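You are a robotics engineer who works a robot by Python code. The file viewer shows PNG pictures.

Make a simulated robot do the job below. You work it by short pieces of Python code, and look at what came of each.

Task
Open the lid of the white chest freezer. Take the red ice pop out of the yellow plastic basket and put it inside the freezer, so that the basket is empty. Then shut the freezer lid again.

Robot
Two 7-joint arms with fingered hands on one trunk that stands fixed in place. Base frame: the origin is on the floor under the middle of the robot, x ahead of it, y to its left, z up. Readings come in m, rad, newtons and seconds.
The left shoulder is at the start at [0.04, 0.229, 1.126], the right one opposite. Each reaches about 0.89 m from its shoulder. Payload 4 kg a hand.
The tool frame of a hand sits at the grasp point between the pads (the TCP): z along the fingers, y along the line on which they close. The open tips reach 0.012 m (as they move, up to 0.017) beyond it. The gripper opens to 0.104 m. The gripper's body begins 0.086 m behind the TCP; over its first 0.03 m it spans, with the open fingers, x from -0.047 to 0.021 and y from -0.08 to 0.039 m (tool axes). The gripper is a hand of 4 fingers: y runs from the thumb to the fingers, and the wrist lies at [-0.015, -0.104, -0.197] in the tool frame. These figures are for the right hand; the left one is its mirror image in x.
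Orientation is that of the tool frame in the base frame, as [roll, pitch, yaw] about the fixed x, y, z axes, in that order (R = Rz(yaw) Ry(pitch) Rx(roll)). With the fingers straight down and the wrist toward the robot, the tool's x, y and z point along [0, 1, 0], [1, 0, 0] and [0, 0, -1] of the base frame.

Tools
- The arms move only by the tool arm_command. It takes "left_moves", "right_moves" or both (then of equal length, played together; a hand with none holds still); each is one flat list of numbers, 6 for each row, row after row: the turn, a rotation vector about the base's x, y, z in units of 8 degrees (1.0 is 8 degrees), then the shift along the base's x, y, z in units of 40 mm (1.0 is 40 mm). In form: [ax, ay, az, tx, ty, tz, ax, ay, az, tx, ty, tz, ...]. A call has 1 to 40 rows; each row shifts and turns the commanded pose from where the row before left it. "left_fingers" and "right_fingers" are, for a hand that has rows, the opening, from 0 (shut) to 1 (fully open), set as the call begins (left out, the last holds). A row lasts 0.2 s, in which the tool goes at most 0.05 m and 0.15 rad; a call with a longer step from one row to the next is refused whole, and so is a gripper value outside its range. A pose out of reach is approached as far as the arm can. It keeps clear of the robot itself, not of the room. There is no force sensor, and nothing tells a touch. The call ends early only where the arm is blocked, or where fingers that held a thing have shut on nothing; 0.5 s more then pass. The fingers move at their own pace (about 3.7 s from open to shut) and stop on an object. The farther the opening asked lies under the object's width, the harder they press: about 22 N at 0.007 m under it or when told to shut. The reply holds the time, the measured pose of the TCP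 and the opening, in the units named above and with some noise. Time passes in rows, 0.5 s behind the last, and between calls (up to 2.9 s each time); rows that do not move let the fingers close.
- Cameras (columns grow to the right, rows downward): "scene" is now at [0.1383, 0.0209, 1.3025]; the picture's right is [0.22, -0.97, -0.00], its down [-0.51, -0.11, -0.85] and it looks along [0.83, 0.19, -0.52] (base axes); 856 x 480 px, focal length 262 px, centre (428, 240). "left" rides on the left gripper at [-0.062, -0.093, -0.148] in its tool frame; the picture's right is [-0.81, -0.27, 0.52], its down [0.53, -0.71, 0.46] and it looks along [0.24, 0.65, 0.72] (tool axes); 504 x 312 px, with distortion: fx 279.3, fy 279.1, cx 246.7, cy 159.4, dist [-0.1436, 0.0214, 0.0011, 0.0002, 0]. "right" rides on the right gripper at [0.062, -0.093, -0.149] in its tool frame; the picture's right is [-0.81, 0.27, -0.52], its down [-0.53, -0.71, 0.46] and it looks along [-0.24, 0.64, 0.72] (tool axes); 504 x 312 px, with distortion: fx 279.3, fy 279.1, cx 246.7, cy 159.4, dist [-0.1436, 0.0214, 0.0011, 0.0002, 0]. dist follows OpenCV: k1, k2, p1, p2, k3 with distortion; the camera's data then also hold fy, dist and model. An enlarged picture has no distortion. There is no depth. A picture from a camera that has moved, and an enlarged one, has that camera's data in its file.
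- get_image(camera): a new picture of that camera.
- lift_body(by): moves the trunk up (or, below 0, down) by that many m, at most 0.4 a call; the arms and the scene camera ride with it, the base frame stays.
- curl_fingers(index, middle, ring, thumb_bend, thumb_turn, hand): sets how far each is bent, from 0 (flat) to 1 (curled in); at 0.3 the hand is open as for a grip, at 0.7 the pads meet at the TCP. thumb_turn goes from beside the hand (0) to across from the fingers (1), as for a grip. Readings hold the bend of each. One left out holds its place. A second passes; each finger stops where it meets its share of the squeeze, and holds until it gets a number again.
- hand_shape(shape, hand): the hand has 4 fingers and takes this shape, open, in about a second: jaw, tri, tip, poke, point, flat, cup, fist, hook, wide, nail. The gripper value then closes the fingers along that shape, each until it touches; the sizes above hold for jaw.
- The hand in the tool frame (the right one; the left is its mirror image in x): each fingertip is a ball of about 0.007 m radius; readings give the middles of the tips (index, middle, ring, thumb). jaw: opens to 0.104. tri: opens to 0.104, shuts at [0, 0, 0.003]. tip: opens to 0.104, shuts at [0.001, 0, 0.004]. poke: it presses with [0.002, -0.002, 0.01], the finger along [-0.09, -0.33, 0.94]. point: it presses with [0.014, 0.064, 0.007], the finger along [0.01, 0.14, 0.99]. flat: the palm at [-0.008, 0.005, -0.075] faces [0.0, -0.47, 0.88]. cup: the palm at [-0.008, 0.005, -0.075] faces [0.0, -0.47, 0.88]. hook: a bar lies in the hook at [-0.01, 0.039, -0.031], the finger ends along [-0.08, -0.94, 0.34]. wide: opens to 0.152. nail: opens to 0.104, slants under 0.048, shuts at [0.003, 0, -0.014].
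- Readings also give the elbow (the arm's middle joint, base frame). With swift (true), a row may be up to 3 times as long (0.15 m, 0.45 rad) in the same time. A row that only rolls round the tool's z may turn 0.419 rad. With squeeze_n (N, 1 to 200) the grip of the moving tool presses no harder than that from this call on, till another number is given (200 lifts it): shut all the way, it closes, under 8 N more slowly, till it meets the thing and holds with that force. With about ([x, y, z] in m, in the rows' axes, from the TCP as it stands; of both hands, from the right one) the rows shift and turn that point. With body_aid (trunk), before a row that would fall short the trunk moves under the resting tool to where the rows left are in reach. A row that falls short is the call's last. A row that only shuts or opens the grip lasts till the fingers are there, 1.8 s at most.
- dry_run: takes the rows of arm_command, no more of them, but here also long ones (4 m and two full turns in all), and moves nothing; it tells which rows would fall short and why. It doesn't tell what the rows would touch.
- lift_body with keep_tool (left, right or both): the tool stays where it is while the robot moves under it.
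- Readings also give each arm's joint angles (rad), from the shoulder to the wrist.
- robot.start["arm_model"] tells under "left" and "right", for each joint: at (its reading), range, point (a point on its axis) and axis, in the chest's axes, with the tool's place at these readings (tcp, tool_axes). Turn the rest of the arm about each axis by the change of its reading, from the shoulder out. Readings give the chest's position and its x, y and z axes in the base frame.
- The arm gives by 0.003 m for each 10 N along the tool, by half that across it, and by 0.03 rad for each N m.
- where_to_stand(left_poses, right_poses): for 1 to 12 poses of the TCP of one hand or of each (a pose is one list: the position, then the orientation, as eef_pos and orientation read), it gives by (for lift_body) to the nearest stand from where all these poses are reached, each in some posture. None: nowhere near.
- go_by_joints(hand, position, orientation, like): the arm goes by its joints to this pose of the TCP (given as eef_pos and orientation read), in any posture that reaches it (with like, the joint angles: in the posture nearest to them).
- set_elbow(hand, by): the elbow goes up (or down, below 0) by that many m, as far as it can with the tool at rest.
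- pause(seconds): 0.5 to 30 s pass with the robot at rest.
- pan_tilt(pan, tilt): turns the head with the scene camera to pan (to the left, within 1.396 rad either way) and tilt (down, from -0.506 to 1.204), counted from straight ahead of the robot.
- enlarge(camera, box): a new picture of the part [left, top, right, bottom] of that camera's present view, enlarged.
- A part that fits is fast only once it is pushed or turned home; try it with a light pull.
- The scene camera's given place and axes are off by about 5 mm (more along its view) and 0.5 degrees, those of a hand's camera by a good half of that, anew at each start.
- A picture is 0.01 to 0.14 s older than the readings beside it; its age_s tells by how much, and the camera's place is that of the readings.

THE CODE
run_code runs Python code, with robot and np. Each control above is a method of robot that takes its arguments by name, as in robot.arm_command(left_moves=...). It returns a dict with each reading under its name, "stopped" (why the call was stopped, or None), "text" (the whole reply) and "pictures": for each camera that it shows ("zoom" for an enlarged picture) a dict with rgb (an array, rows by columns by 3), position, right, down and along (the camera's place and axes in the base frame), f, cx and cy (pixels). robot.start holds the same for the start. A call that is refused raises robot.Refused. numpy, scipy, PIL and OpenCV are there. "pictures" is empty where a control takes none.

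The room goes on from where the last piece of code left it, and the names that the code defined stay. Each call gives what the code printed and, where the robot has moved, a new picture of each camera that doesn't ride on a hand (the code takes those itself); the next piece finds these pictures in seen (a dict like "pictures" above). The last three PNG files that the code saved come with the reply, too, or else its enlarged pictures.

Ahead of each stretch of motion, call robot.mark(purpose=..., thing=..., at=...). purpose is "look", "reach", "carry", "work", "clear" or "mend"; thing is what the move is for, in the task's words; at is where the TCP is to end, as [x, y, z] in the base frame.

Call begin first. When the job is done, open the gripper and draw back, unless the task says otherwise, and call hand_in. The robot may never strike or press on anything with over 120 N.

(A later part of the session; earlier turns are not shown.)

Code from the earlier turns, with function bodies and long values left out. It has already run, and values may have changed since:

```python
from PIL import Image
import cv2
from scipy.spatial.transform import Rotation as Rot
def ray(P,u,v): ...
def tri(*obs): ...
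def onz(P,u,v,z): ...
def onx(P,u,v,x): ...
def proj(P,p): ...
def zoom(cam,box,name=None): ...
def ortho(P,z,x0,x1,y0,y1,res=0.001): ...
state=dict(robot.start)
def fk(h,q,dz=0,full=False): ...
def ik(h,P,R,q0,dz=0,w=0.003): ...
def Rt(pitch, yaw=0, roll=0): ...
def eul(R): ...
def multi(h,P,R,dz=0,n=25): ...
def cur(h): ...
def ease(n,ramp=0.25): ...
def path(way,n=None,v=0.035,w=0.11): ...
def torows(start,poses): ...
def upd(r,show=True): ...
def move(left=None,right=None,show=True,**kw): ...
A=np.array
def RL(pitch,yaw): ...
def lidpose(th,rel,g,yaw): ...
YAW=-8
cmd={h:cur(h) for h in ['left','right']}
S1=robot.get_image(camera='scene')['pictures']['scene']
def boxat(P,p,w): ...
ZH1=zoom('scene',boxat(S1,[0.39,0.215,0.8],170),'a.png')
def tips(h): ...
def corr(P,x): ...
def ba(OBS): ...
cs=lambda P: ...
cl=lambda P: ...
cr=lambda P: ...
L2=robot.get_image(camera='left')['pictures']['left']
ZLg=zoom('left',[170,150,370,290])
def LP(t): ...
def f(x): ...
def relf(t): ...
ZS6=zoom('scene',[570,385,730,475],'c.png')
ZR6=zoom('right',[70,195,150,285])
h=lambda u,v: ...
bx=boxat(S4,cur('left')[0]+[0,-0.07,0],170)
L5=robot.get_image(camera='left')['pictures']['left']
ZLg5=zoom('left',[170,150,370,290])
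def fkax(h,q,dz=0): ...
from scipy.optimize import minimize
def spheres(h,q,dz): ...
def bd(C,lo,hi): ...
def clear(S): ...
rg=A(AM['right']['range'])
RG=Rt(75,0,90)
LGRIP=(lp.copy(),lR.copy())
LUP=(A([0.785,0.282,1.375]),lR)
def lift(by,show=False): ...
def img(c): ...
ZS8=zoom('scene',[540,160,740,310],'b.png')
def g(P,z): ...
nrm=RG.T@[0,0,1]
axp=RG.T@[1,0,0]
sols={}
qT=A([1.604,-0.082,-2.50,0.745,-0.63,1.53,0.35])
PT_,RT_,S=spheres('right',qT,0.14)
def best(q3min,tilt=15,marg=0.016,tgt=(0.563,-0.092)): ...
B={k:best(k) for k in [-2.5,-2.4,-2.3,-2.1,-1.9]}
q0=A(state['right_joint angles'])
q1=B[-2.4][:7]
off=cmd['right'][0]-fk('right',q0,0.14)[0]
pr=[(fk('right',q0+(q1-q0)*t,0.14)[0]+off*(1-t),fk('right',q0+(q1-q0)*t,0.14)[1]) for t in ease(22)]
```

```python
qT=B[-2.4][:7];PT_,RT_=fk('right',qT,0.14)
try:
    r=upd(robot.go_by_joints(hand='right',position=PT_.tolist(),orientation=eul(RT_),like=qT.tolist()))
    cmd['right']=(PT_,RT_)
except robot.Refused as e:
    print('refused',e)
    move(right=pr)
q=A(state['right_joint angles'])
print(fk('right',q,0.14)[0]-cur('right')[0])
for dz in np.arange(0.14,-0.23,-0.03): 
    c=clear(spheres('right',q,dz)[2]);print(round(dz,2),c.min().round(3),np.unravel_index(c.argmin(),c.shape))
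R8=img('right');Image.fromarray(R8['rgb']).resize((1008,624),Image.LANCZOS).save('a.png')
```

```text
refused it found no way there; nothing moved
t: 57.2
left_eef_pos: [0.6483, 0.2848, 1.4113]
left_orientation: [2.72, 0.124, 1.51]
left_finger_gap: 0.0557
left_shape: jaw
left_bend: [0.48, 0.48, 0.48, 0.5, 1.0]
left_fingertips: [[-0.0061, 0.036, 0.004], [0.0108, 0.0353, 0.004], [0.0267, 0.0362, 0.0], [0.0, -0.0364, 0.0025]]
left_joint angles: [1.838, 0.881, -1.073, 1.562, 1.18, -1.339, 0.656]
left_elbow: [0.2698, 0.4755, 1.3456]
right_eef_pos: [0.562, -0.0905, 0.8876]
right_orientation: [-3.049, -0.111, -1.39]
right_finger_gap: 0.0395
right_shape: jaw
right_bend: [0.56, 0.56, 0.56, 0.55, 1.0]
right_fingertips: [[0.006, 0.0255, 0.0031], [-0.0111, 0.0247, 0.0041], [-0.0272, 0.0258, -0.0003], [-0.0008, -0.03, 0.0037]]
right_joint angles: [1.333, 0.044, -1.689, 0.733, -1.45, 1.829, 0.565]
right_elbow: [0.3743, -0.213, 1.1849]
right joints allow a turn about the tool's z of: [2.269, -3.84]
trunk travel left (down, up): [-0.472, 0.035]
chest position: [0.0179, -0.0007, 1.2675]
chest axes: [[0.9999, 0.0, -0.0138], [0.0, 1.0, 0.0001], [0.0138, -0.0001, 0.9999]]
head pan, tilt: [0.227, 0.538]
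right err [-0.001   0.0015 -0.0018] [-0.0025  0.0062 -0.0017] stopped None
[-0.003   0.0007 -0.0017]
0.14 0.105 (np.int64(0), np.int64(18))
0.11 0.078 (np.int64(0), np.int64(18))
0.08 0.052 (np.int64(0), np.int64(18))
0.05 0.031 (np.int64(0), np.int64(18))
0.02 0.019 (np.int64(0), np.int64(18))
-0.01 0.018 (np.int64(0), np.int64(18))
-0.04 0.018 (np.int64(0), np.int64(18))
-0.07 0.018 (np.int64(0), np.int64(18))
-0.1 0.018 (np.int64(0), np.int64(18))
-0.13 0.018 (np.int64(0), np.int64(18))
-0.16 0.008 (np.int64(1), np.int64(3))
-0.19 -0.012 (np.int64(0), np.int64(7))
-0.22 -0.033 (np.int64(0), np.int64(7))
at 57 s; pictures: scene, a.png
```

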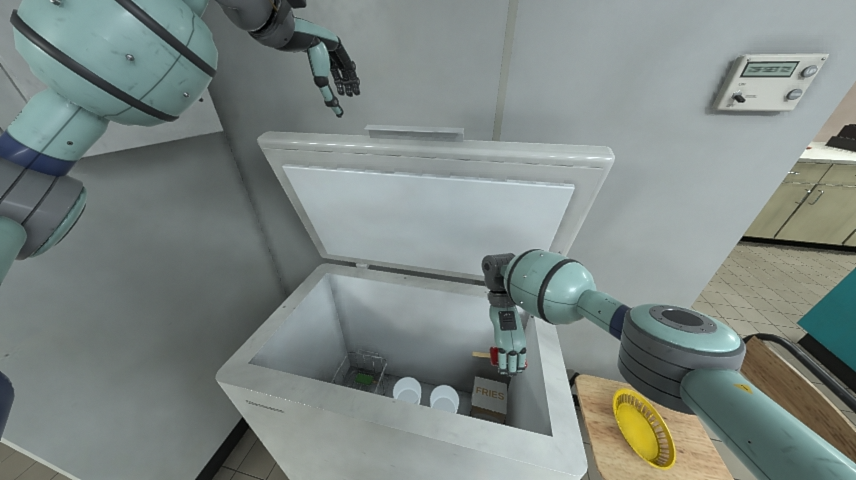

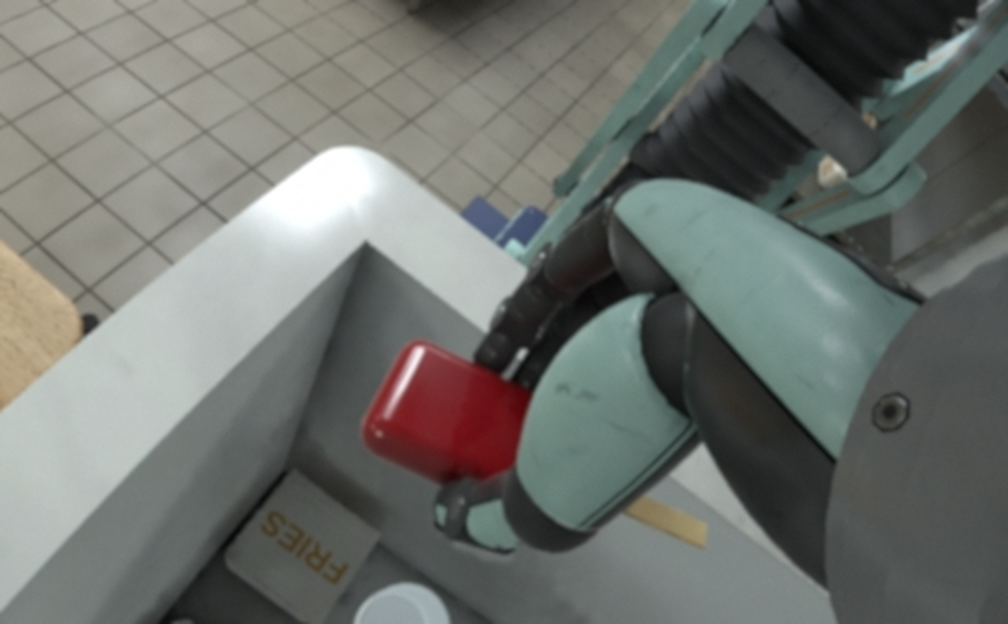

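```python
print([onz(cr(R8),*h(*uv),0.372) for uv in [(294,470),(381,532),(223,560)]])
print(tri((cr(R8),*h(223,560)),(cr(ZR6),*h(572,459))))
print('rim corner',onz(cr(R8),*h(367,241),0.785),tri((cr(R8),*h(367,241)),(cs(ZS8),438,336)))
r=upd(robot.set_elbow(hand='right',by=0.055))
q=A(state['right_joint angles'])
for dz in np.arange(0.02,-0.24,-0.02): 
    c=clear(spheres('right',q,dz)[2]);print(round(dz,2),c.min().round(3),np.unravel_index(c.argmin(),c.shape))
ZA=zoom('scene',[440,220,856,453])
def overlay(Z,hh,dz,name):
    im=Z['rgb'].copy();C=cs(Z)
    for c,r in spheres(hh,state[hh+'_joint angles'],dz)[2]:
        d=c-C['position'];d/=np.linalg.norm(d);a=np.cross(d,[0,0,1]);a/=np.linalg.norm(a);b=np.cross(d,a)
        pp=A([proj(C,c+r*(a*np.cos(t)+b*np.sin(t))) for t in np.linspace(0,6.29,40)])
        cv2.polylines(im,[pp.astype('i4')],True,(255,0,0),1)
    Image.fromarray(im).save(name)
overlay(ZA,'right',0.14,'a.png')
```

```text
[array([ 0.4999, -0.1676,  0.372 ]), array([ 0.4963, -0.0425,  0.372 ]), array([ 0.6229, -0.1652,  0.372 ])]
(array([ 0.6215, -0.1651,  0.3408]), [0.0021408435082093127, 0.0021408435082093244])
rim corner [ 0.4663 -0.1923  0.785 ] (array([ 0.4662, -0.191 ,  0.7835]), [0.001721863786347505, 0.001721863786347547])
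t: 59.0
left_eef_pos: [0.6482, 0.285, 1.4113]
left_orientation: [2.72, 0.124, 1.51]
left_finger_gap: 0.0557
left_shape: jaw
left_bend: [0.48, 0.48, 0.48, 0.5, 1.0]
left_fingertips: [[-0.0061, 0.036, 0.004], [0.0108, 0.0353, 0.004], [0.0267, 0.0362, 0.0], [0.0, -0.0364, 0.0025]]
left_joint angles: [1.836, 0.881, -1.073, 1.564, 1.178, -1.339, 0.658]
left_elbow: [0.2688, 0.4773, 1.3468]
right_eef_pos: [0.5629, -0.0886, 0.8879]
right_orientation: [-3.05, -0.107, -1.388]
right_finger_gap: 0.0393
right_shape: jaw
right_bend: [0.56, 0.56, 0.56, 0.55, 1.0]
right_fingertips: [[0.006, 0.0255, 0.0031], [-0.0111, 0.0247, 0.0041], [-0.0275, 0.0252, 0.0], [0.0003, -0.0304, 0.0027]]
right_joint angles: [1.576, -0.099, -2.482, 0.728, -0.677, 1.56, 0.412]
right_elbow: [0.3816, -0.1764, 1.245]
trunk travel left (down, up): [-0.472, 0.035]
chest position: [0.0175, -0.0004, 1.2687]
chest axes: [[0.9999, 0.0, -0.0137], [0.0, 1.0, -0.0001], [0.0137, 0.0001, 0.9999]]
head pan, tilt: [0.227, 0.538]
0.02 0.019 (np.int64(0), np.int64(18))
0.0 0.018 (np.int64(0), np.int64(18))
-0.02 0.018 (np.int64(0), np.int64(18))
-0.04 0.018 (np.int64(0), np.int64(18))
-0.06 0.018 (np.int64(0), np.int64(18))
-0.08 0.018 (np.int64(0), np.int64(18))
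-0.1 0.018 (np.int64(0), np.int64(18))
-0.12 0.018 (np.int64(0), np.int64(18))
-0.14 0.018 (np.int64(0), np.int64(18))
-0.16 0.018 (np.int64(0), np.int64(18))
-0.18 0.018 (np.int64(0), np.int64(18))
-0.2 0.018 (np.int64(0), np.int64(18))
-0.22 0.01 (np.int64(0), np.int64(4))
at 59 s; pictures: scene, a.png
```

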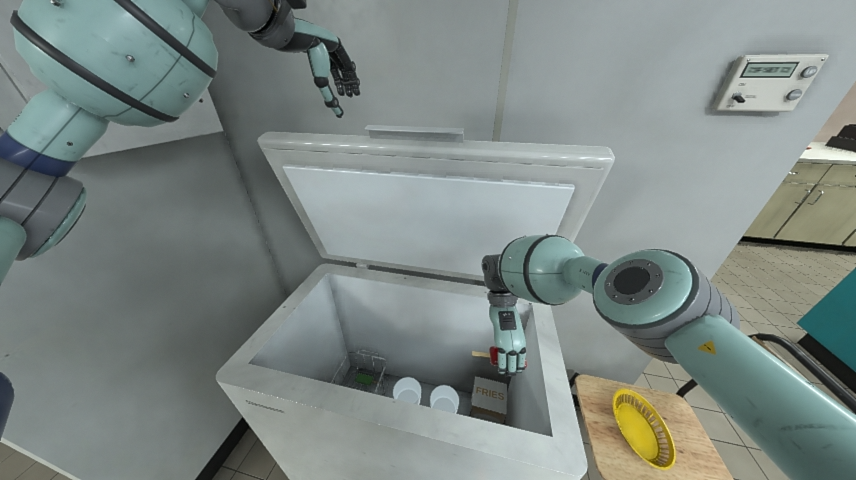

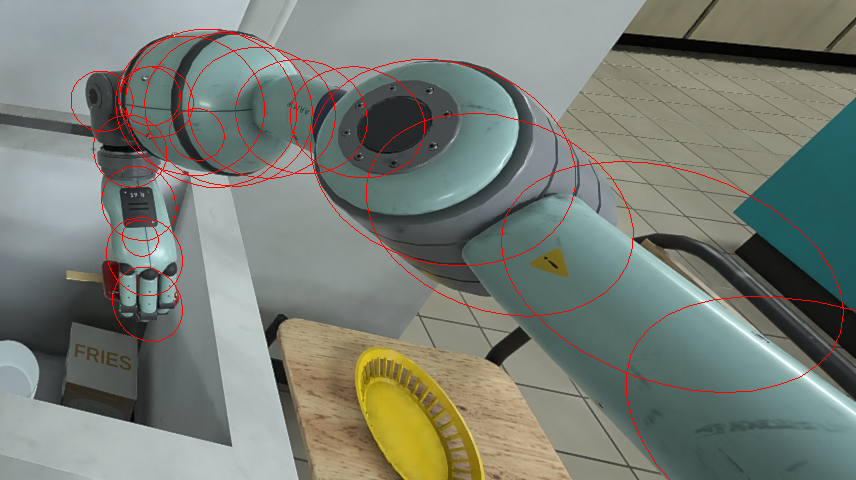

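```python
cmd['right']=cur('right')
lift(-0.358,True)
R9=img('right');Image.fromarray(R9['rgb']).resize((1008,624),Image.LANCZOS).save('a.png')
ZA=zoom('scene',[440,200,760,380],'b.png')
q=A(state['right_joint angles']);print(clear(spheres('right',q,0.14-0.358)[2]).min(0).round(3))
```

```text
t: 64.5
left_eef_pos: [0.6482, 0.2832, 1.0527]
left_orientation: [2.72, 0.124, 1.51]
left_finger_gap: 0.0557
left_shape: jaw
left_bend: [0.48, 0.48, 0.48, 0.5, 1.0]
left_fingertips: [[-0.0061, 0.036, 0.004], [0.0108, 0.0353, 0.004], [0.0267, 0.0362, 0.0], [0.0, -0.0364, 0.0025]]
left_joint angles: [1.843, 0.873, -1.079, 1.545, 1.18, -1.333, 0.649]
left_elbow: [0.2694, 0.474, 0.9867]
right_eef_pos: [0.5622, -0.0901, 0.5317]
right_orientation: [-3.05, -0.109, -1.389]
right_finger_gap: 0.0397
right_shape: jaw
right_bend: [0.56, 0.56, 0.57, 0.55, 1.0]
right_fingertips: [[0.006, 0.0255, 0.0031], [-0.0111, 0.0247, 0.0041], [-0.028, 0.0249, 0.0002], [0.0003, -0.0304, 0.0027]]
right_joint angles: [1.571, -0.115, -2.505, 0.686, -0.656, 1.58, 0.389]
right_elbow: [0.3815, -0.1697, 0.8844]
trunk travel left (down, up): [-0.114, 0.393]
chest position: [0.0114, -0.001, 0.9093]
chest axes: [[0.9999, 0.0, -0.0137], [0.0, 1.0, 0.0], [0.0137, 0.0, 0.9999]]
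head pan, tilt: [0.227, 0.538]
lift None 64.5 [-0.114, 0.393] [array([-0.0018, -0.0018,  0.0007]), array([-0.0007, -0.0015,  0.0018])]
[0.09  0.041 0.022 0.015 0.012 0.02  0.041 0.026 0.056 0.09  0.129 0.188 0.131 0.094 0.038 0.1   0.08  0.045 0.023 0.087]
at 65 s; pictures: scene, a.png, b.png
```

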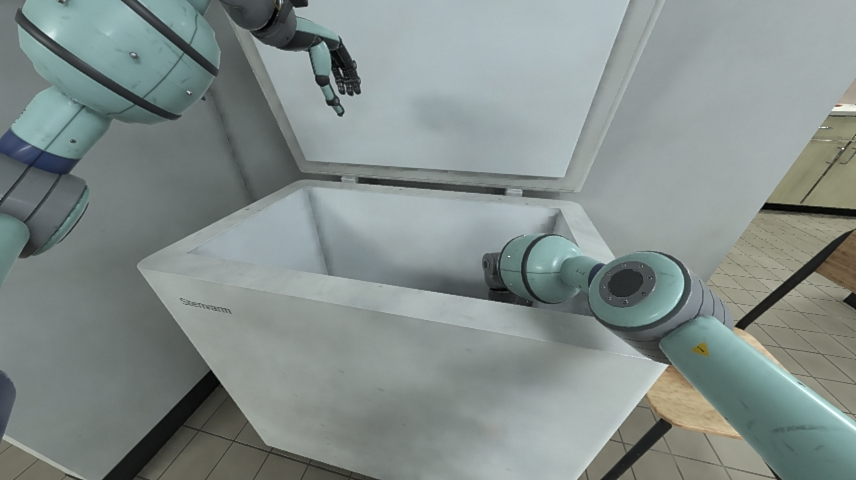

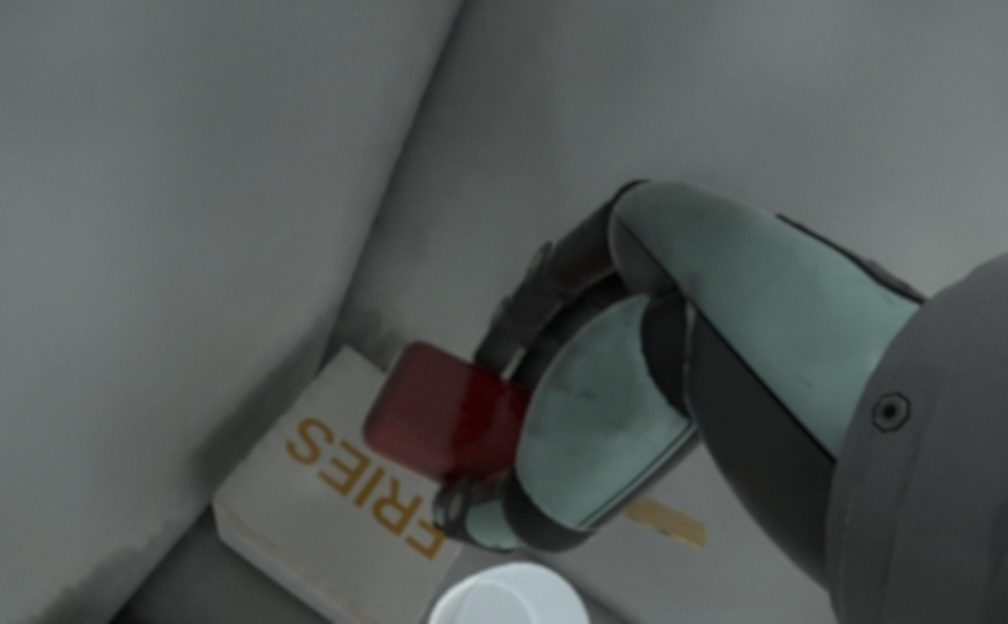

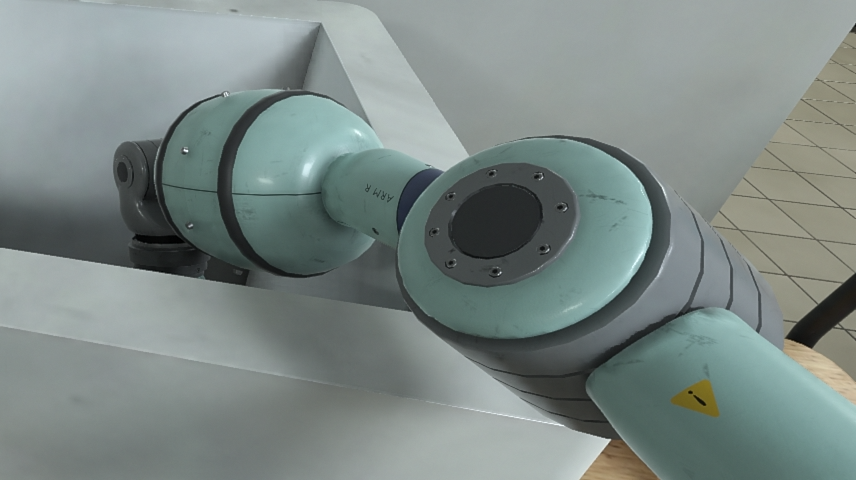

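```python
print(tri((cr(R8),*h(223,560)),(cr(ZR6),*h(572,459)),(cr(R9),*h(212,496))))
print(tri((cr(R8),*h(294,470)),(cr(R9),*h(347,346))))
z=tri((cr(R8),*h(223,560)),(cr(ZR6),*h(572,459)),(cr(R9),*h(212,496)))[0][2]
print(onz(cr(R9),*h(440,585),z),onz(cr(R8),*h(381,532),z))
p,R=cur('right');print('pop centre',p+R@(RG.T@(A([0.702,-0.5695,0.467])-A([0.706,-0.5714,0.4743]))))
```

```text
(array([ 0.6183, -0.165 ,  0.3669]), [0.004398858188280956, 0.003927755468802639, 0.0038746634703967823])
(array([ 0.4996, -0.1674,  0.371 ]), [0.00029992947512880516, 0.0002999294751288037])
[ 0.581  -0.0379  0.3669] [ 0.4952 -0.0419  0.3669]
pop centre [ 0.5637 -0.0847  0.5253]
at 65 s; pictures: none, as the robot has not moved
```

```python
robot.mark(purpose='clear',thing='red ice pop',at=(cur('right')[0]+[0,0,0.358]).tolist())
r=upd(robot.curl_fingers(index=0.46,middle=0.46,ring=0.46,thumb_bend=0.45,hand='right'))
R10=img('right');Image.fromarray(R10['rgb']).resize((1008,624),Image.LANCZOS).save('a.png')
```

```text
t: 65.7
left_eef_pos: [0.6495, 0.2849, 1.0523]
left_orientation: [2.72, 0.124, 1.51]
left_finger_gap: 0.0557
left_shape: jaw
left_bend: [0.48, 0.48, 0.48, 0.5, 1.0]
left_fingertips: [[-0.0061, 0.036, 0.004], [0.0108, 0.0353, 0.004], [0.0267, 0.0362, 0.0], [0.0, -0.0364, 0.0025]]
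left_joint angles: [1.841, 0.871, -1.079, 1.543, 1.18, -1.333, 0.648]
left_elbow: [0.2701, 0.4753, 0.9851]
right_eef_pos: [0.563, -0.0909, 0.5295]
right_orientation: [-3.05, -0.109, -1.389]
right_finger_gap: 0.064
right_shape: fingers
right_bend: [0.47, 0.47, 0.46, 0.46, 1.0]
right_fingertips: [[0.0062, 0.0378, 0.0035], [-0.0108, 0.0373, 0.0041], [-0.0274, 0.0384, 0.0], [-0.004, -0.0399, 0.0024]]
right_joint angles: [1.569, -0.115, -2.505, 0.684, -0.656, 1.58, 0.389]
right_elbow: [0.3815, -0.1697, 0.8844]
trunk travel left (down, up): [-0.114, 0.393]
chest position: [0.0115, -0.001, 0.9095]
chest axes: [[0.9999, 0.0, -0.0138], [0.0, 1.0, 0.0], [0.0138, 0.0, 0.9999]]
head pan, tilt: [0.227, 0.538]
at 66 s; pictures: scene, a.png
```

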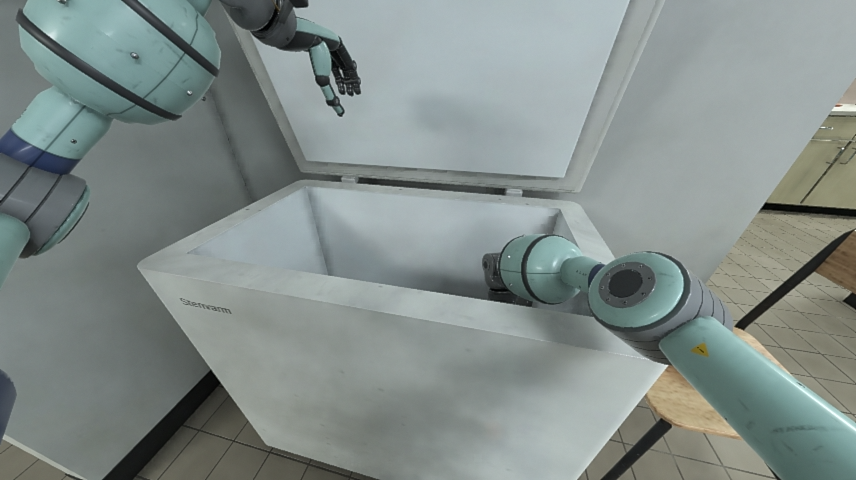

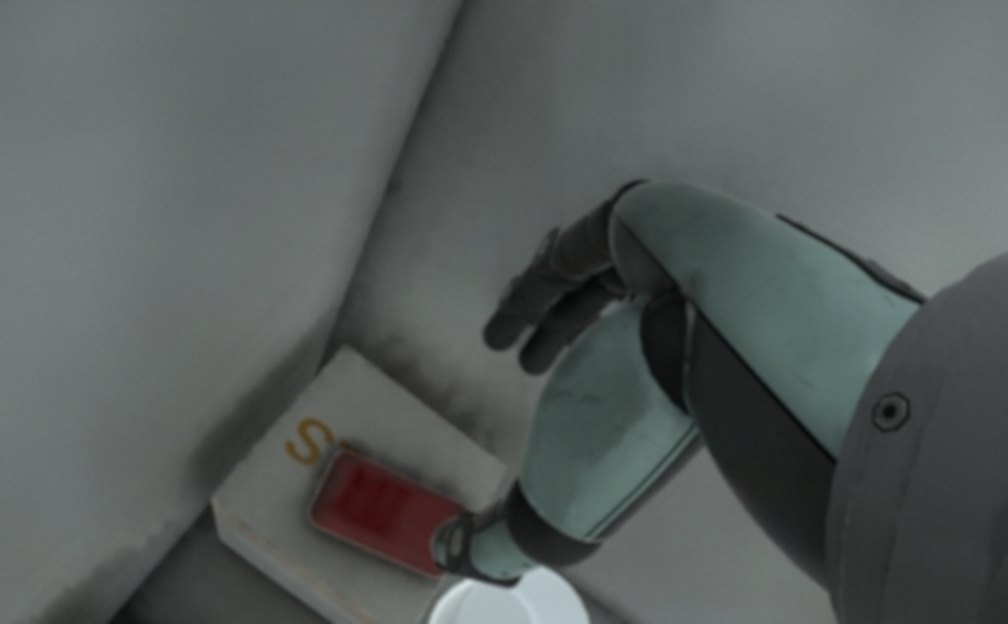

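```python
lift(0.358,True)
R11=img('right');Zp=zoom('right',[70,200,250,312]);Image.fromarray(np.hstack([R11['rgb'],Zp['rgb'][:312]])).save('a.png')
ZH9=zoom('scene',bx,'c.png')
RPARK=(A([0.50,-0.47,1.0]),Rt(80,-15,20))
pr=path([cmd['right'],(A([0.55,-0.2,0.95]),Rt(85,-60,20+90)),(A([0.50,-0.47,1.0]),Rt(80,-15,100))])
for p,R in [cmd['right'],(0,Rt(85,-60,110)),(0,Rt(80,-15,100))]: print(eul(R))
```

```text
t: 70.5
left_eef_pos: [0.6499, 0.2862, 1.4099]
left_orientation: [2.72, 0.124, 1.51]
left_finger_gap: 0.0557
left_shape: jaw
left_bend: [0.48, 0.48, 0.48, 0.5, 1.0]
left_fingertips: [[-0.0061, 0.036, 0.004], [0.0108, 0.0353, 0.004], [0.0267, 0.0362, 0.0], [0.0, -0.0364, 0.0025]]
left_joint angles: [1.836, 0.885, -1.072, 1.566, 1.18, -1.339, 0.656]
left_elbow: [0.2664, 0.4778, 1.3429]
right_eef_pos: [0.5624, -0.0914, 0.8871]
right_orientation: [-3.053, -0.108, -1.391]
right_finger_gap: 0.0633
right_shape: fingers
right_bend: [0.47, 0.46, 0.46, 0.46, 1.0]
right_fingertips: [[0.0062, 0.0378, 0.0035], [-0.0108, 0.0373, 0.0041], [-0.0274, 0.0384, 0.0], [-0.0043, -0.0394, 0.0029]]
right_joint angles: [1.585, -0.105, -2.512, 0.733, -0.649, 1.553, 0.403]
right_elbow: [0.3817, -0.1739, 1.2483]
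trunk travel left (down, up): [-0.472, 0.035]
chest position: [0.0169, -0.0001, 1.2683]
chest axes: [[0.9999, 0.0, -0.0139], [0.0, 1.0, 0.0], [0.0139, 0.0, 0.9999]]
head pan, tilt: [0.227, 0.538]
lift None 70.5 [-0.472, 0.035] [array([-0.0001,  0.0012, -0.0001]), array([-0.0005, -0.0028, -0.0008])]
[-3.05, -0.1070000000000002, -1.3879999999999997]
[-3.1116786943314567, -0.08199144334736252, -1.397490524778231]
[-3.11098335787905, -0.17185475131873917, -0.43896918629591886]
at 70 s; pictures: scene, a.png, c.png
```

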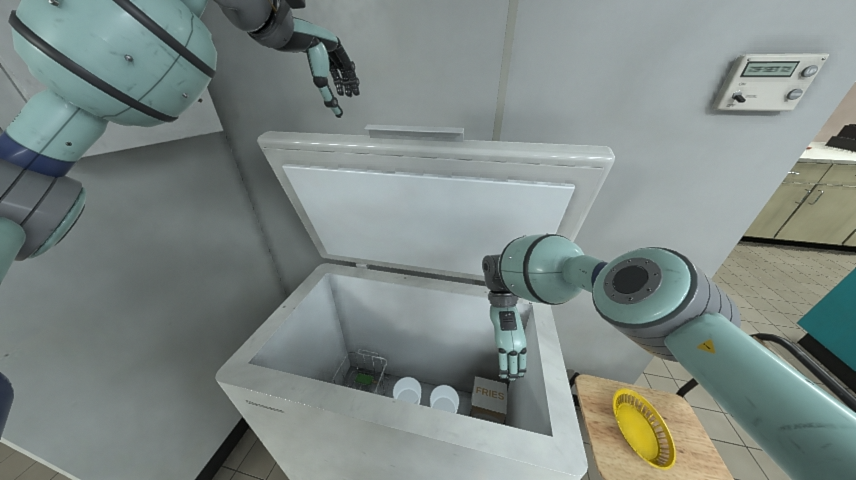

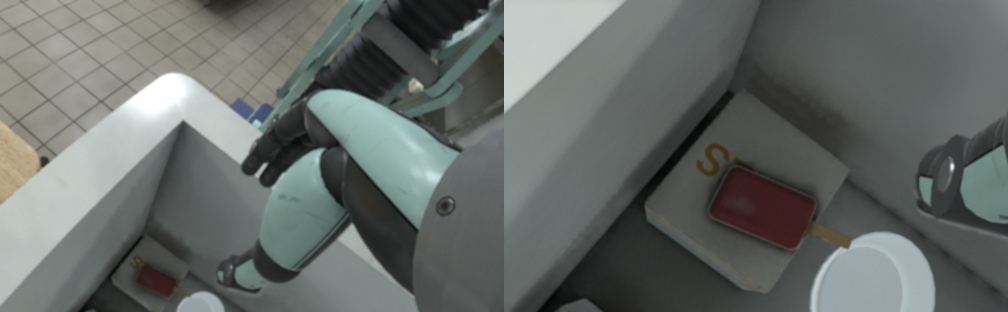

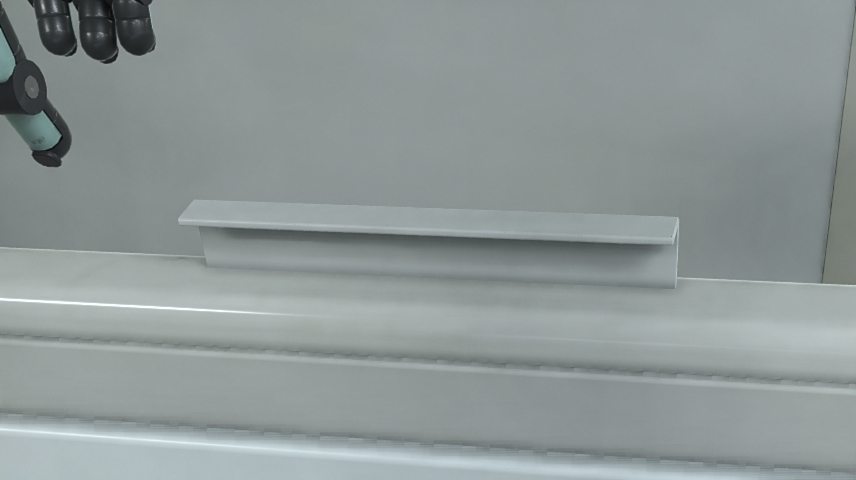

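```python
Rp=Rot.from_euler('xyz',[np.pi,-0.25,-0.5]).as_matrix()
Rm=Rot.from_euler('xyz',[-3.08,-0.15,-1.1]).as_matrix()
pr=path([cmd['right'],(A([0.55,-0.21,0.945]),Rm),(A([0.47,-0.52,1.0]),Rp)],n=18)
pl=path([cmd['left'],LUP,(LGRIP[0]+[-0.001,0,0.0005],LGRIP[1])],n=18)
q=A(state['right_joint angles'])
for p,R in pr: q=ik('right',p,R,q,0.14)[0]
def sweep(q): return max(c[1]+r for c,r in spheres('right',q,0.14)[2] if c[0]+r>0.35)
print(q,sweep(q))
d=robot.dry_run(left_moves=torows(cmd['left'],pl),right_moves=torows(cmd['right'],pr))['text'];print(d)
if d.startswith('every row'):
    robot.mark(purpose='reach',thing='freezer lid handle',at=LGRIP[0].tolist())
    move(left=pl,right=pr,right_fingers=1.0,left_fingers=0.55)
    print('sweep',sweep(A(state['right_joint angles'])))
    ZH10=zoom('scene',bx,'c.png')
    L6=img('left');ZLg6=zoom('left',[170,150,370,290])
    Image.fromarray(np.vstack([np.hstack([L5['rgb'],L6['rgb']]),np.hstack([ZLg5['rgb'],ZLg6['rgb']])])).save('a.png')
```

```text
[ 2.138   1.0924 -2.5356  1.8328 -1.9056  1.5837 -0.2824] -0.34735182077121196
every row is in reach
left fingertips at the last pose, as now bent (base frame): [[0.836, 0.273, 1.342], [0.837, 0.29, 1.34], [0.836, 0.306, 1.341], [0.77, 0.279, 1.313]]
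right fingertips at the last pose, as now bent (base frame): [[0.457, -0.558, 0.998], [0.443, -0.55, 0.993], [0.428, -0.543, 0.993], [0.486, -0.485, 0.996]]
t: 74.5
left_eef_pos: [0.8009, 0.2777, 1.3299]
left_orientation: [2.72, 0.124, 1.51]
left_finger_gap: 0.0557
left_shape: jaw
left_bend: [0.48, 0.48, 0.48, 0.5, 1.0]
left_fingertips: [[-0.0061, 0.036, 0.004], [0.0108, 0.0353, 0.004], [0.0267, 0.0362, 0.0], [0.0, -0.0364, 0.0025]]
left_joint angles: [1.714, 0.581, -1.11, 0.984, 1.103, -1.028, 0.393]
left_elbow: [0.3374, 0.3947, 1.3218]
right_eef_pos: [0.469, -0.5205, 0.9995]
right_orientation: [-3.132, -0.254, -0.506]
right_finger_gap: 0.1038
right_shape: jaw
right_bend: [0.3, 0.3, 0.3, 0.3, 0.97]
right_fingertips: [[0.0066, 0.0587, 0.0031], [-0.0108, 0.0589, 0.0041], [-0.0265, 0.0595, 0.001], [-0.0002, -0.0596, 0.0021]]
right_joint angles: [1.936, 1.197, -2.243, 1.845, -2.007, 1.705, -0.326]
right_elbow: [0.187, -0.5436, 1.3009]
left joints allow a turn about the tool's z of: [0.524, -1.047]
right joints allow a turn about the tool's z of: [3.84, -2.269]
trunk travel left (down, up): [-0.472, 0.035]
chest position: [0.0167, -0.0002, 1.2685]
chest axes: [[0.9999, 0.0, -0.0138], [0.0, 1.0, 0.0001], [0.0138, -0.0001, 0.9999]]
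head pan, tilt: [0.227, 0.538]
left err [-0.0023 -0.0023  0.0008] [ 0.0035  0.0007 -0.0038] stopped None
right err [-0.001  -0.0005 -0.0005] [ 0.0062 -0.008  -0.0036] stopped None
sweep -0.34781807049482694
at 75 s; pictures: scene, c.png, a.png
```

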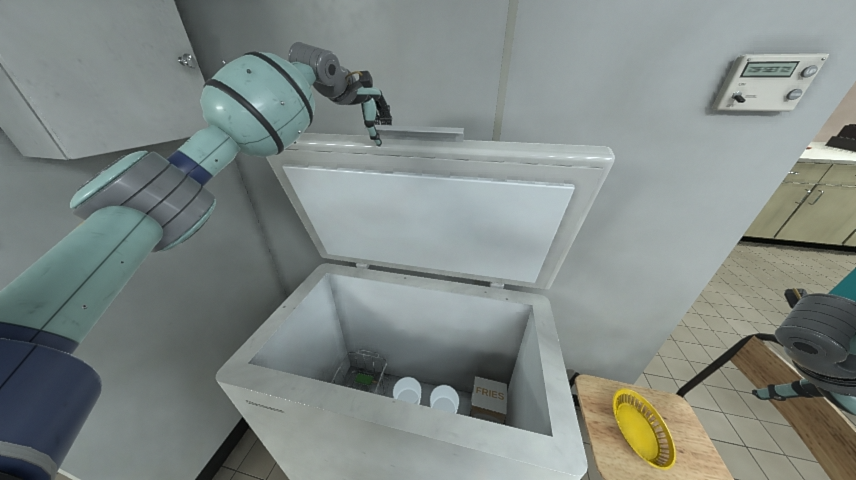

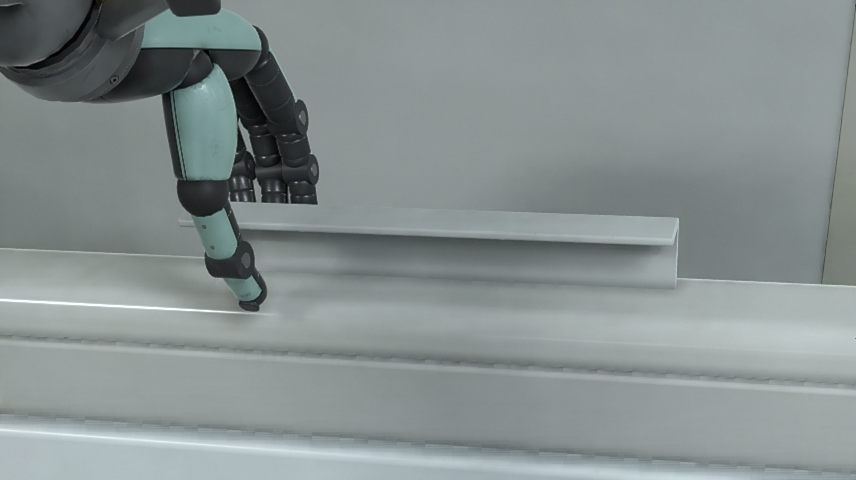

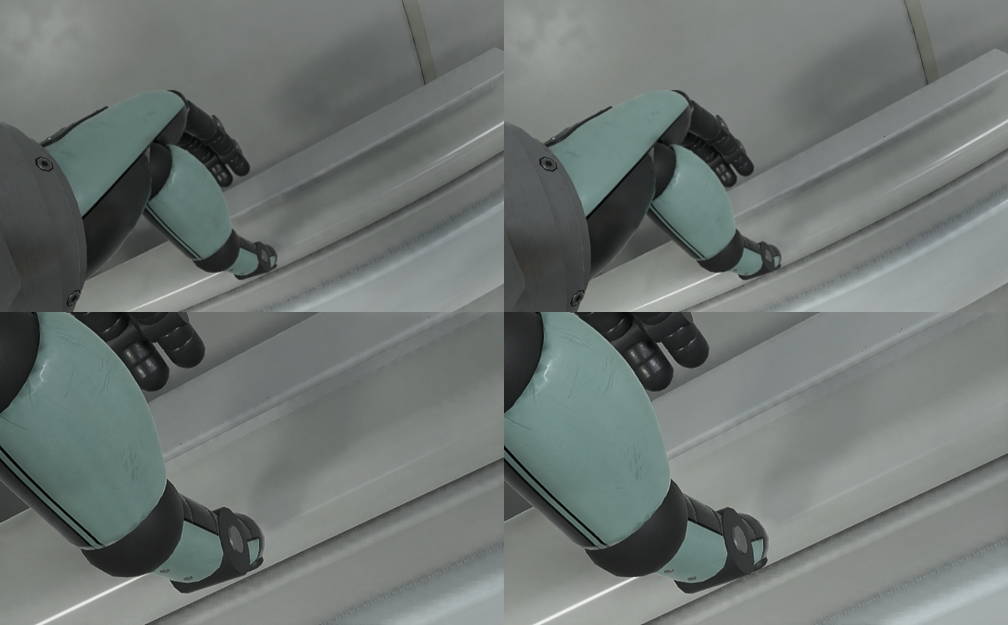

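```python
def relf(t): return np.interp(t,[0,35,75],[1,-5,-9])
ths=list(75-(75-1.2)*ease(31,0.22))+[0.7,0.3,0.0,-0.15]
v=np.minimum(1,np.minimum((np.arange(36)+0.7)/6,(36-np.arange(36))/13));ths=75-75.15*np.cumsum(v)/v.sum();print(ths.round(1))
pl=[LP(t) for t in ths]
d=robot.dry_run(left_moves=torows(cmd['left'],pl))['text'];print(d)
if d.startswith('every row'):
    move(left=[LP(75)],left_fingers=0.0,squeeze_n=20,show=False)
    print(state['left_finger_gap'],state['left_fingertips'])
    if 0.01<state['left_finger_gap']<0.026:
        robot.mark(purpose='work',thing='freezer lid',at=LP(0)[0].tolist())
        move(left=pl)
    L7=img('left');ZLg7=zoom('left',[170,150,370,290])
    Image.fromarray(np.vstack([np.hstack([L2['rgb'],L7['rgb']]),np.hstack([ZLg['rgb'],ZLg7['rgb']])])).save('a.png')
    ZS11=zoom('scene',[190,235,620,480],'b.png')
```

```text
[74.7 73.9 72.7 70.9 68.8 66.2 63.4 60.6 57.9 55.1 52.3 49.6 46.8 44.1 41.3 38.5 35.8 33.  30.2 27.5 24.7 22.  19.2 16.4 13.9 11.5  9.4  7.5  5.8  4.3  3.   2.   1.1  0.5  0.1 -0.2]
every row is in reach
left fingertips at the last pose, as now bent (base frame): [[0.383, 0.273, 0.856], [0.386, 0.29, 0.856], [0.384, 0.306, 0.856], [0.382, 0.279, 0.784]]
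left err [-0.0019 -0.0002  0.0017] [ 0.0035  0.0007 -0.0038] stopped None
0.0472 [[-0.0058, 0.03, 0.0038], [0.0118, 0.0299, 0.0043], [0.0269, 0.0294, 0.0007], [0.0001, -0.03, 0.0028]]
at 77 s; pictures: scene, a.png, b.png
```

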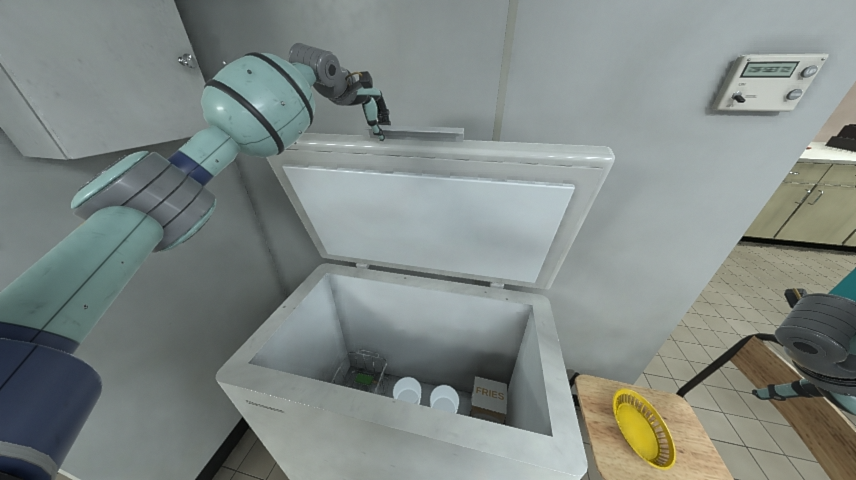

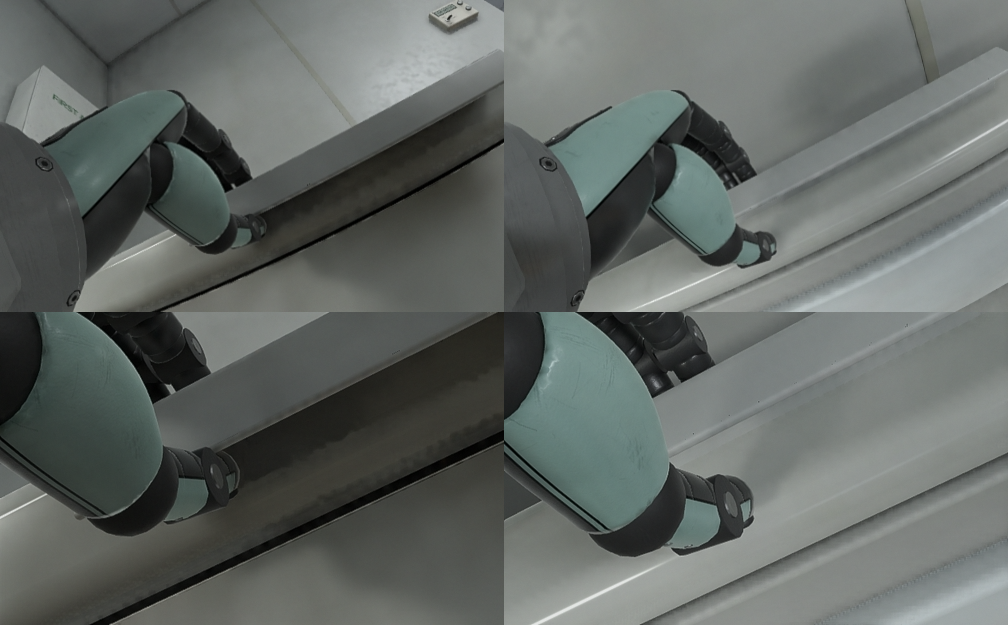

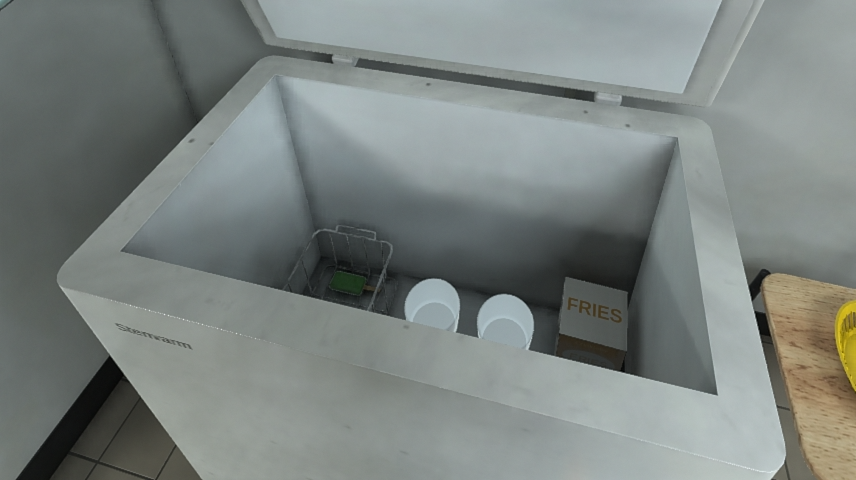

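```python
r=upd(robot.arm_command(left_moves=[0.0]*12,left_fingers=0.0,squeeze_n=20),False)
print(state['left_finger_gap'],state['left_fingertips'])
if 0.01<state['left_finger_gap']<0.026:
    robot.mark(purpose='work',thing='freezer lid',at=LP(0)[0].tolist())
    move(left=pl)
L7=img('left');ZLg7=zoom('left',[170,150,370,290])
Image.fromarray(np.vstack([np.hstack([L2['rgb'],L7['rgb']]),np.hstack([ZLg['rgb'],ZLg7['rgb']])])).save('a.png')
ZS11=zoom('scene',[190,235,620,480],'b.png')
```

```text
0.0135 [[-0.0069, 0.0141, 0.0037], [0.0114, 0.014, 0.0031], [0.0277, 0.0137, 0.0], [0.0001, -0.0066, 0.0019]]
t: 85.7
left_eef_pos: [0.3819, 0.28, 0.8246]
left_orientation: [1.566, 0.002, 1.428]
left_finger_gap: 0.0123
left_shape: jaw
left_bend: [0.66, 0.66, 0.66, 0.67, 1.0]
left_fingertips: [[-0.0064, 0.0126, 0.002], [0.0114, 0.014, 0.0031], [0.0277, 0.0137, 0.0], [0.0, -0.0123, 0.0032]]
left_joint angles: [0.223, 0.757, -1.525, 1.248, -1.904, -1.864, 2.674]
left_elbow: [0.1011, 0.4457, 1.003]
right_eef_pos: [0.4704, -0.5201, 0.9999]
right_orientation: [-3.134, -0.254, -0.506]
right_finger_gap: 0.1038
right_shape: jaw
right_bend: [0.3, 0.3, 0.3, 0.3, 0.97]
right_fingertips: [[0.0066, 0.0587, 0.0031], [-0.0108, 0.0589, 0.0041], [-0.0265, 0.0595, 0.001], [-0.0002, -0.0596, 0.0021]]
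right_joint angles: [1.936, 1.196, -2.243, 1.843, -2.005, 1.707, -0.328]
right_elbow: [0.1812, -0.5406, 1.3036]
left joints allow a turn about the tool's z of: [2.269, -0.349]
trunk travel left (down, up): [-0.472, 0.035]
chest position: [0.0173, -0.0005, 1.2664]
chest axes: [[0.9999, -0.0001, -0.014], [0.0001, 1.0, -0.0001], [0.014, 0.0001, 0.9999]]
head pan, tilt: [0.227, 0.538]
left err [0.001 0.    0.006] [-0.0027 -0.0193 -0.0031] stopped None
at 86 s; pictures: scene, a.png, b.png
```

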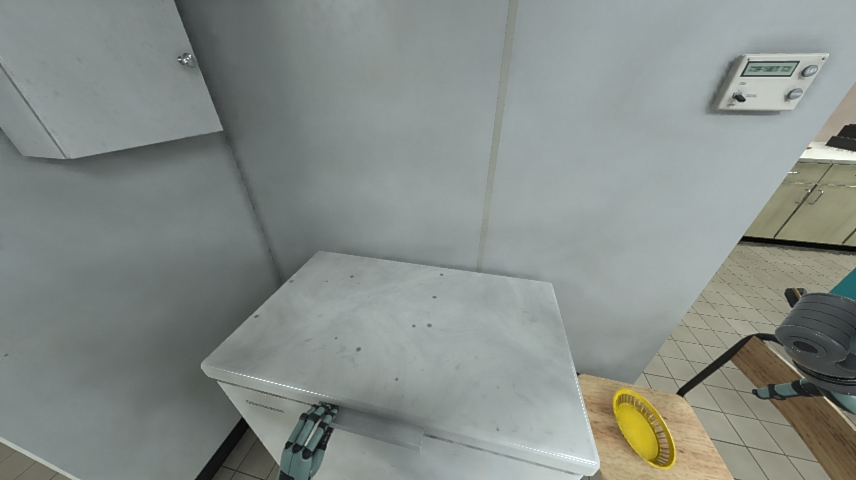

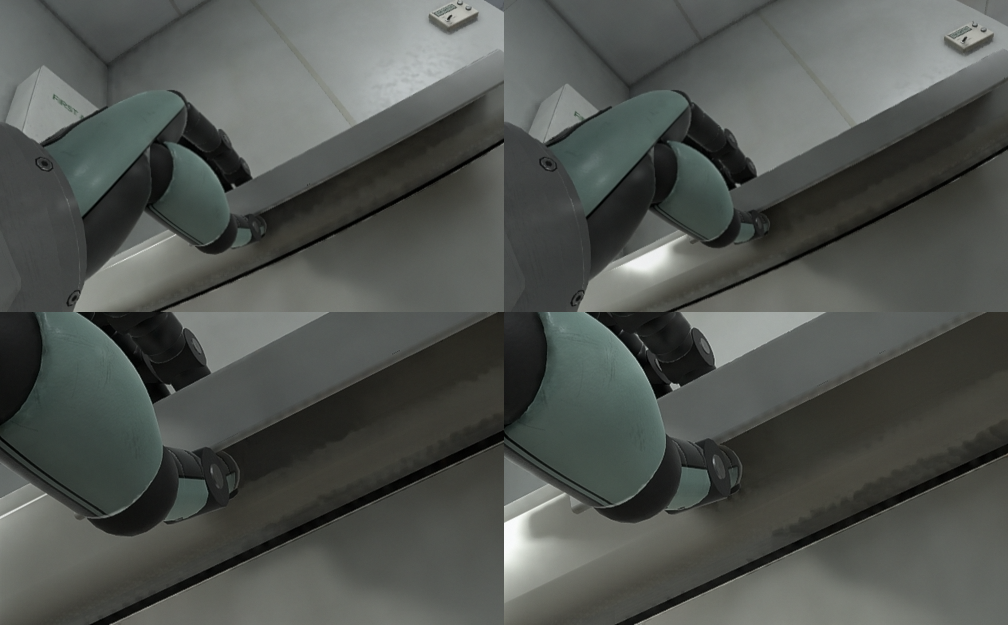

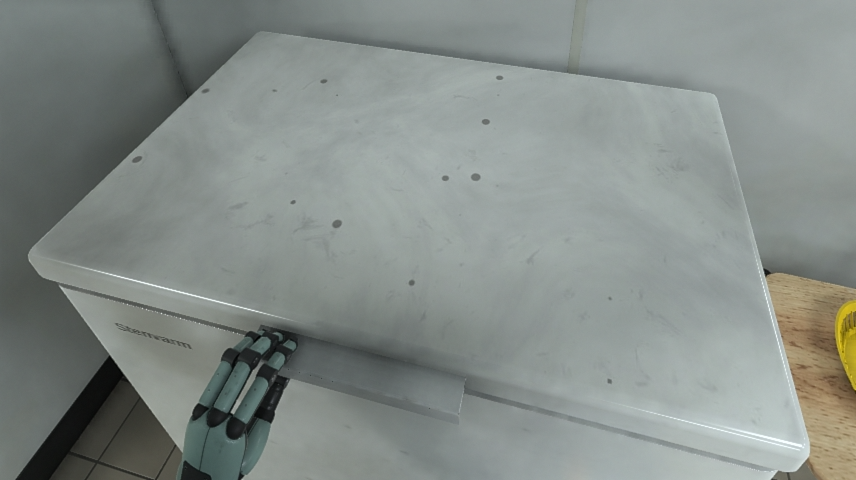

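```python
END=(A([0.30,0.32,0.83]),RL(6,YAW))
pl=path([cmd['left'],(A([0.345,0.286,0.822]),RL(2,YAW)),END],n=8)
d=robot.dry_run(left_moves=torows(cmd['left'],pl))['text'];print(d)
robot.mark(purpose='clear',thing='freezer lid',at=END[0].tolist())
r=upd(robot.arm_command(left_moves=[0.0]*6,left_fingers=0.55),False);print(state['left_finger_gap'])
if d.startswith('every row') and state['left_finger_gap']>0.045:
    move(left=pl,left_fingers=1.0)
ZS12=zoom('scene',[190,235,620,480],'b.png')
ZH11=zoom('scene',boxat(S1,[0.39,0.215,0.8],170))
Image.fromarray(np.vstack([ZH1['rgb'],ZH11['rgb']])).save('a.png')
ZS13=zoom('scene',[570,385,730,475])
Image.fromarray(np.vstack([ZS6['rgb'],ZS13['rgb']])).save('c.png')
```

```text
every row is in reach
left fingertips at the last pose, as now bent (base frame): [[0.302, 0.312, 0.844], [0.305, 0.33, 0.845], [0.304, 0.346, 0.845], [0.3, 0.319, 0.819]]
0.0557
t: 90.2
left_eef_pos: [0.2998, 0.3196, 0.8324]
left_orientation: [1.675, 0.02, 1.432]
left_finger_gap: 0.1036
left_shape: jaw
left_bend: [0.3, 0.3, 0.3, 0.33, 0.97]
left_fingertips: [[-0.005, 0.0573, 0.003], [0.0113, 0.0591, 0.0041], [0.0281, 0.0586, -0.0005], [0.0006, -0.06, 0.0017]]
left_joint angles: [0.044, 0.932, -1.503, 1.44, -1.937, -1.892, 2.649]
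left_elbow: [0.0516, 0.4889, 1.0399]
right_eef_pos: [0.4699, -0.5202, 1.0]
right_orientation: [-3.132, -0.254, -0.506]
right_finger_gap: 0.1038
right_shape: jaw
right_bend: [0.3, 0.3, 0.3, 0.3, 0.97]
right_fingertips: [[0.0066, 0.0587, 0.0031], [-0.0108, 0.0589, 0.0041], [-0.0265, 0.0595, 0.001], [-0.0002, -0.0596, 0.0021]]
right_joint angles: [1.934, 1.196, -2.243, 1.841, -2.005, 1.705, -0.326]
right_elbow: [0.1862, -0.5433, 1.3027]
left joints allow a turn about the tool's z of: [2.443, -0.349]
trunk travel left (down, up): [-0.472, 0.035]
chest position: [0.0169, -0.0001, 1.2672]
chest axes: [[0.9999, 0.0, -0.0133], [0.0, 1.0, 0.0], [0.0133, 0.0, 0.9999]]
head pan, tilt: [0.227, 0.538]
left err [-0.0002 -0.0004  0.0024] [-0.0053  0.0012  0.0001] stopped None
at 90 s; pictures: scene, b.png, a.png, c.png
```

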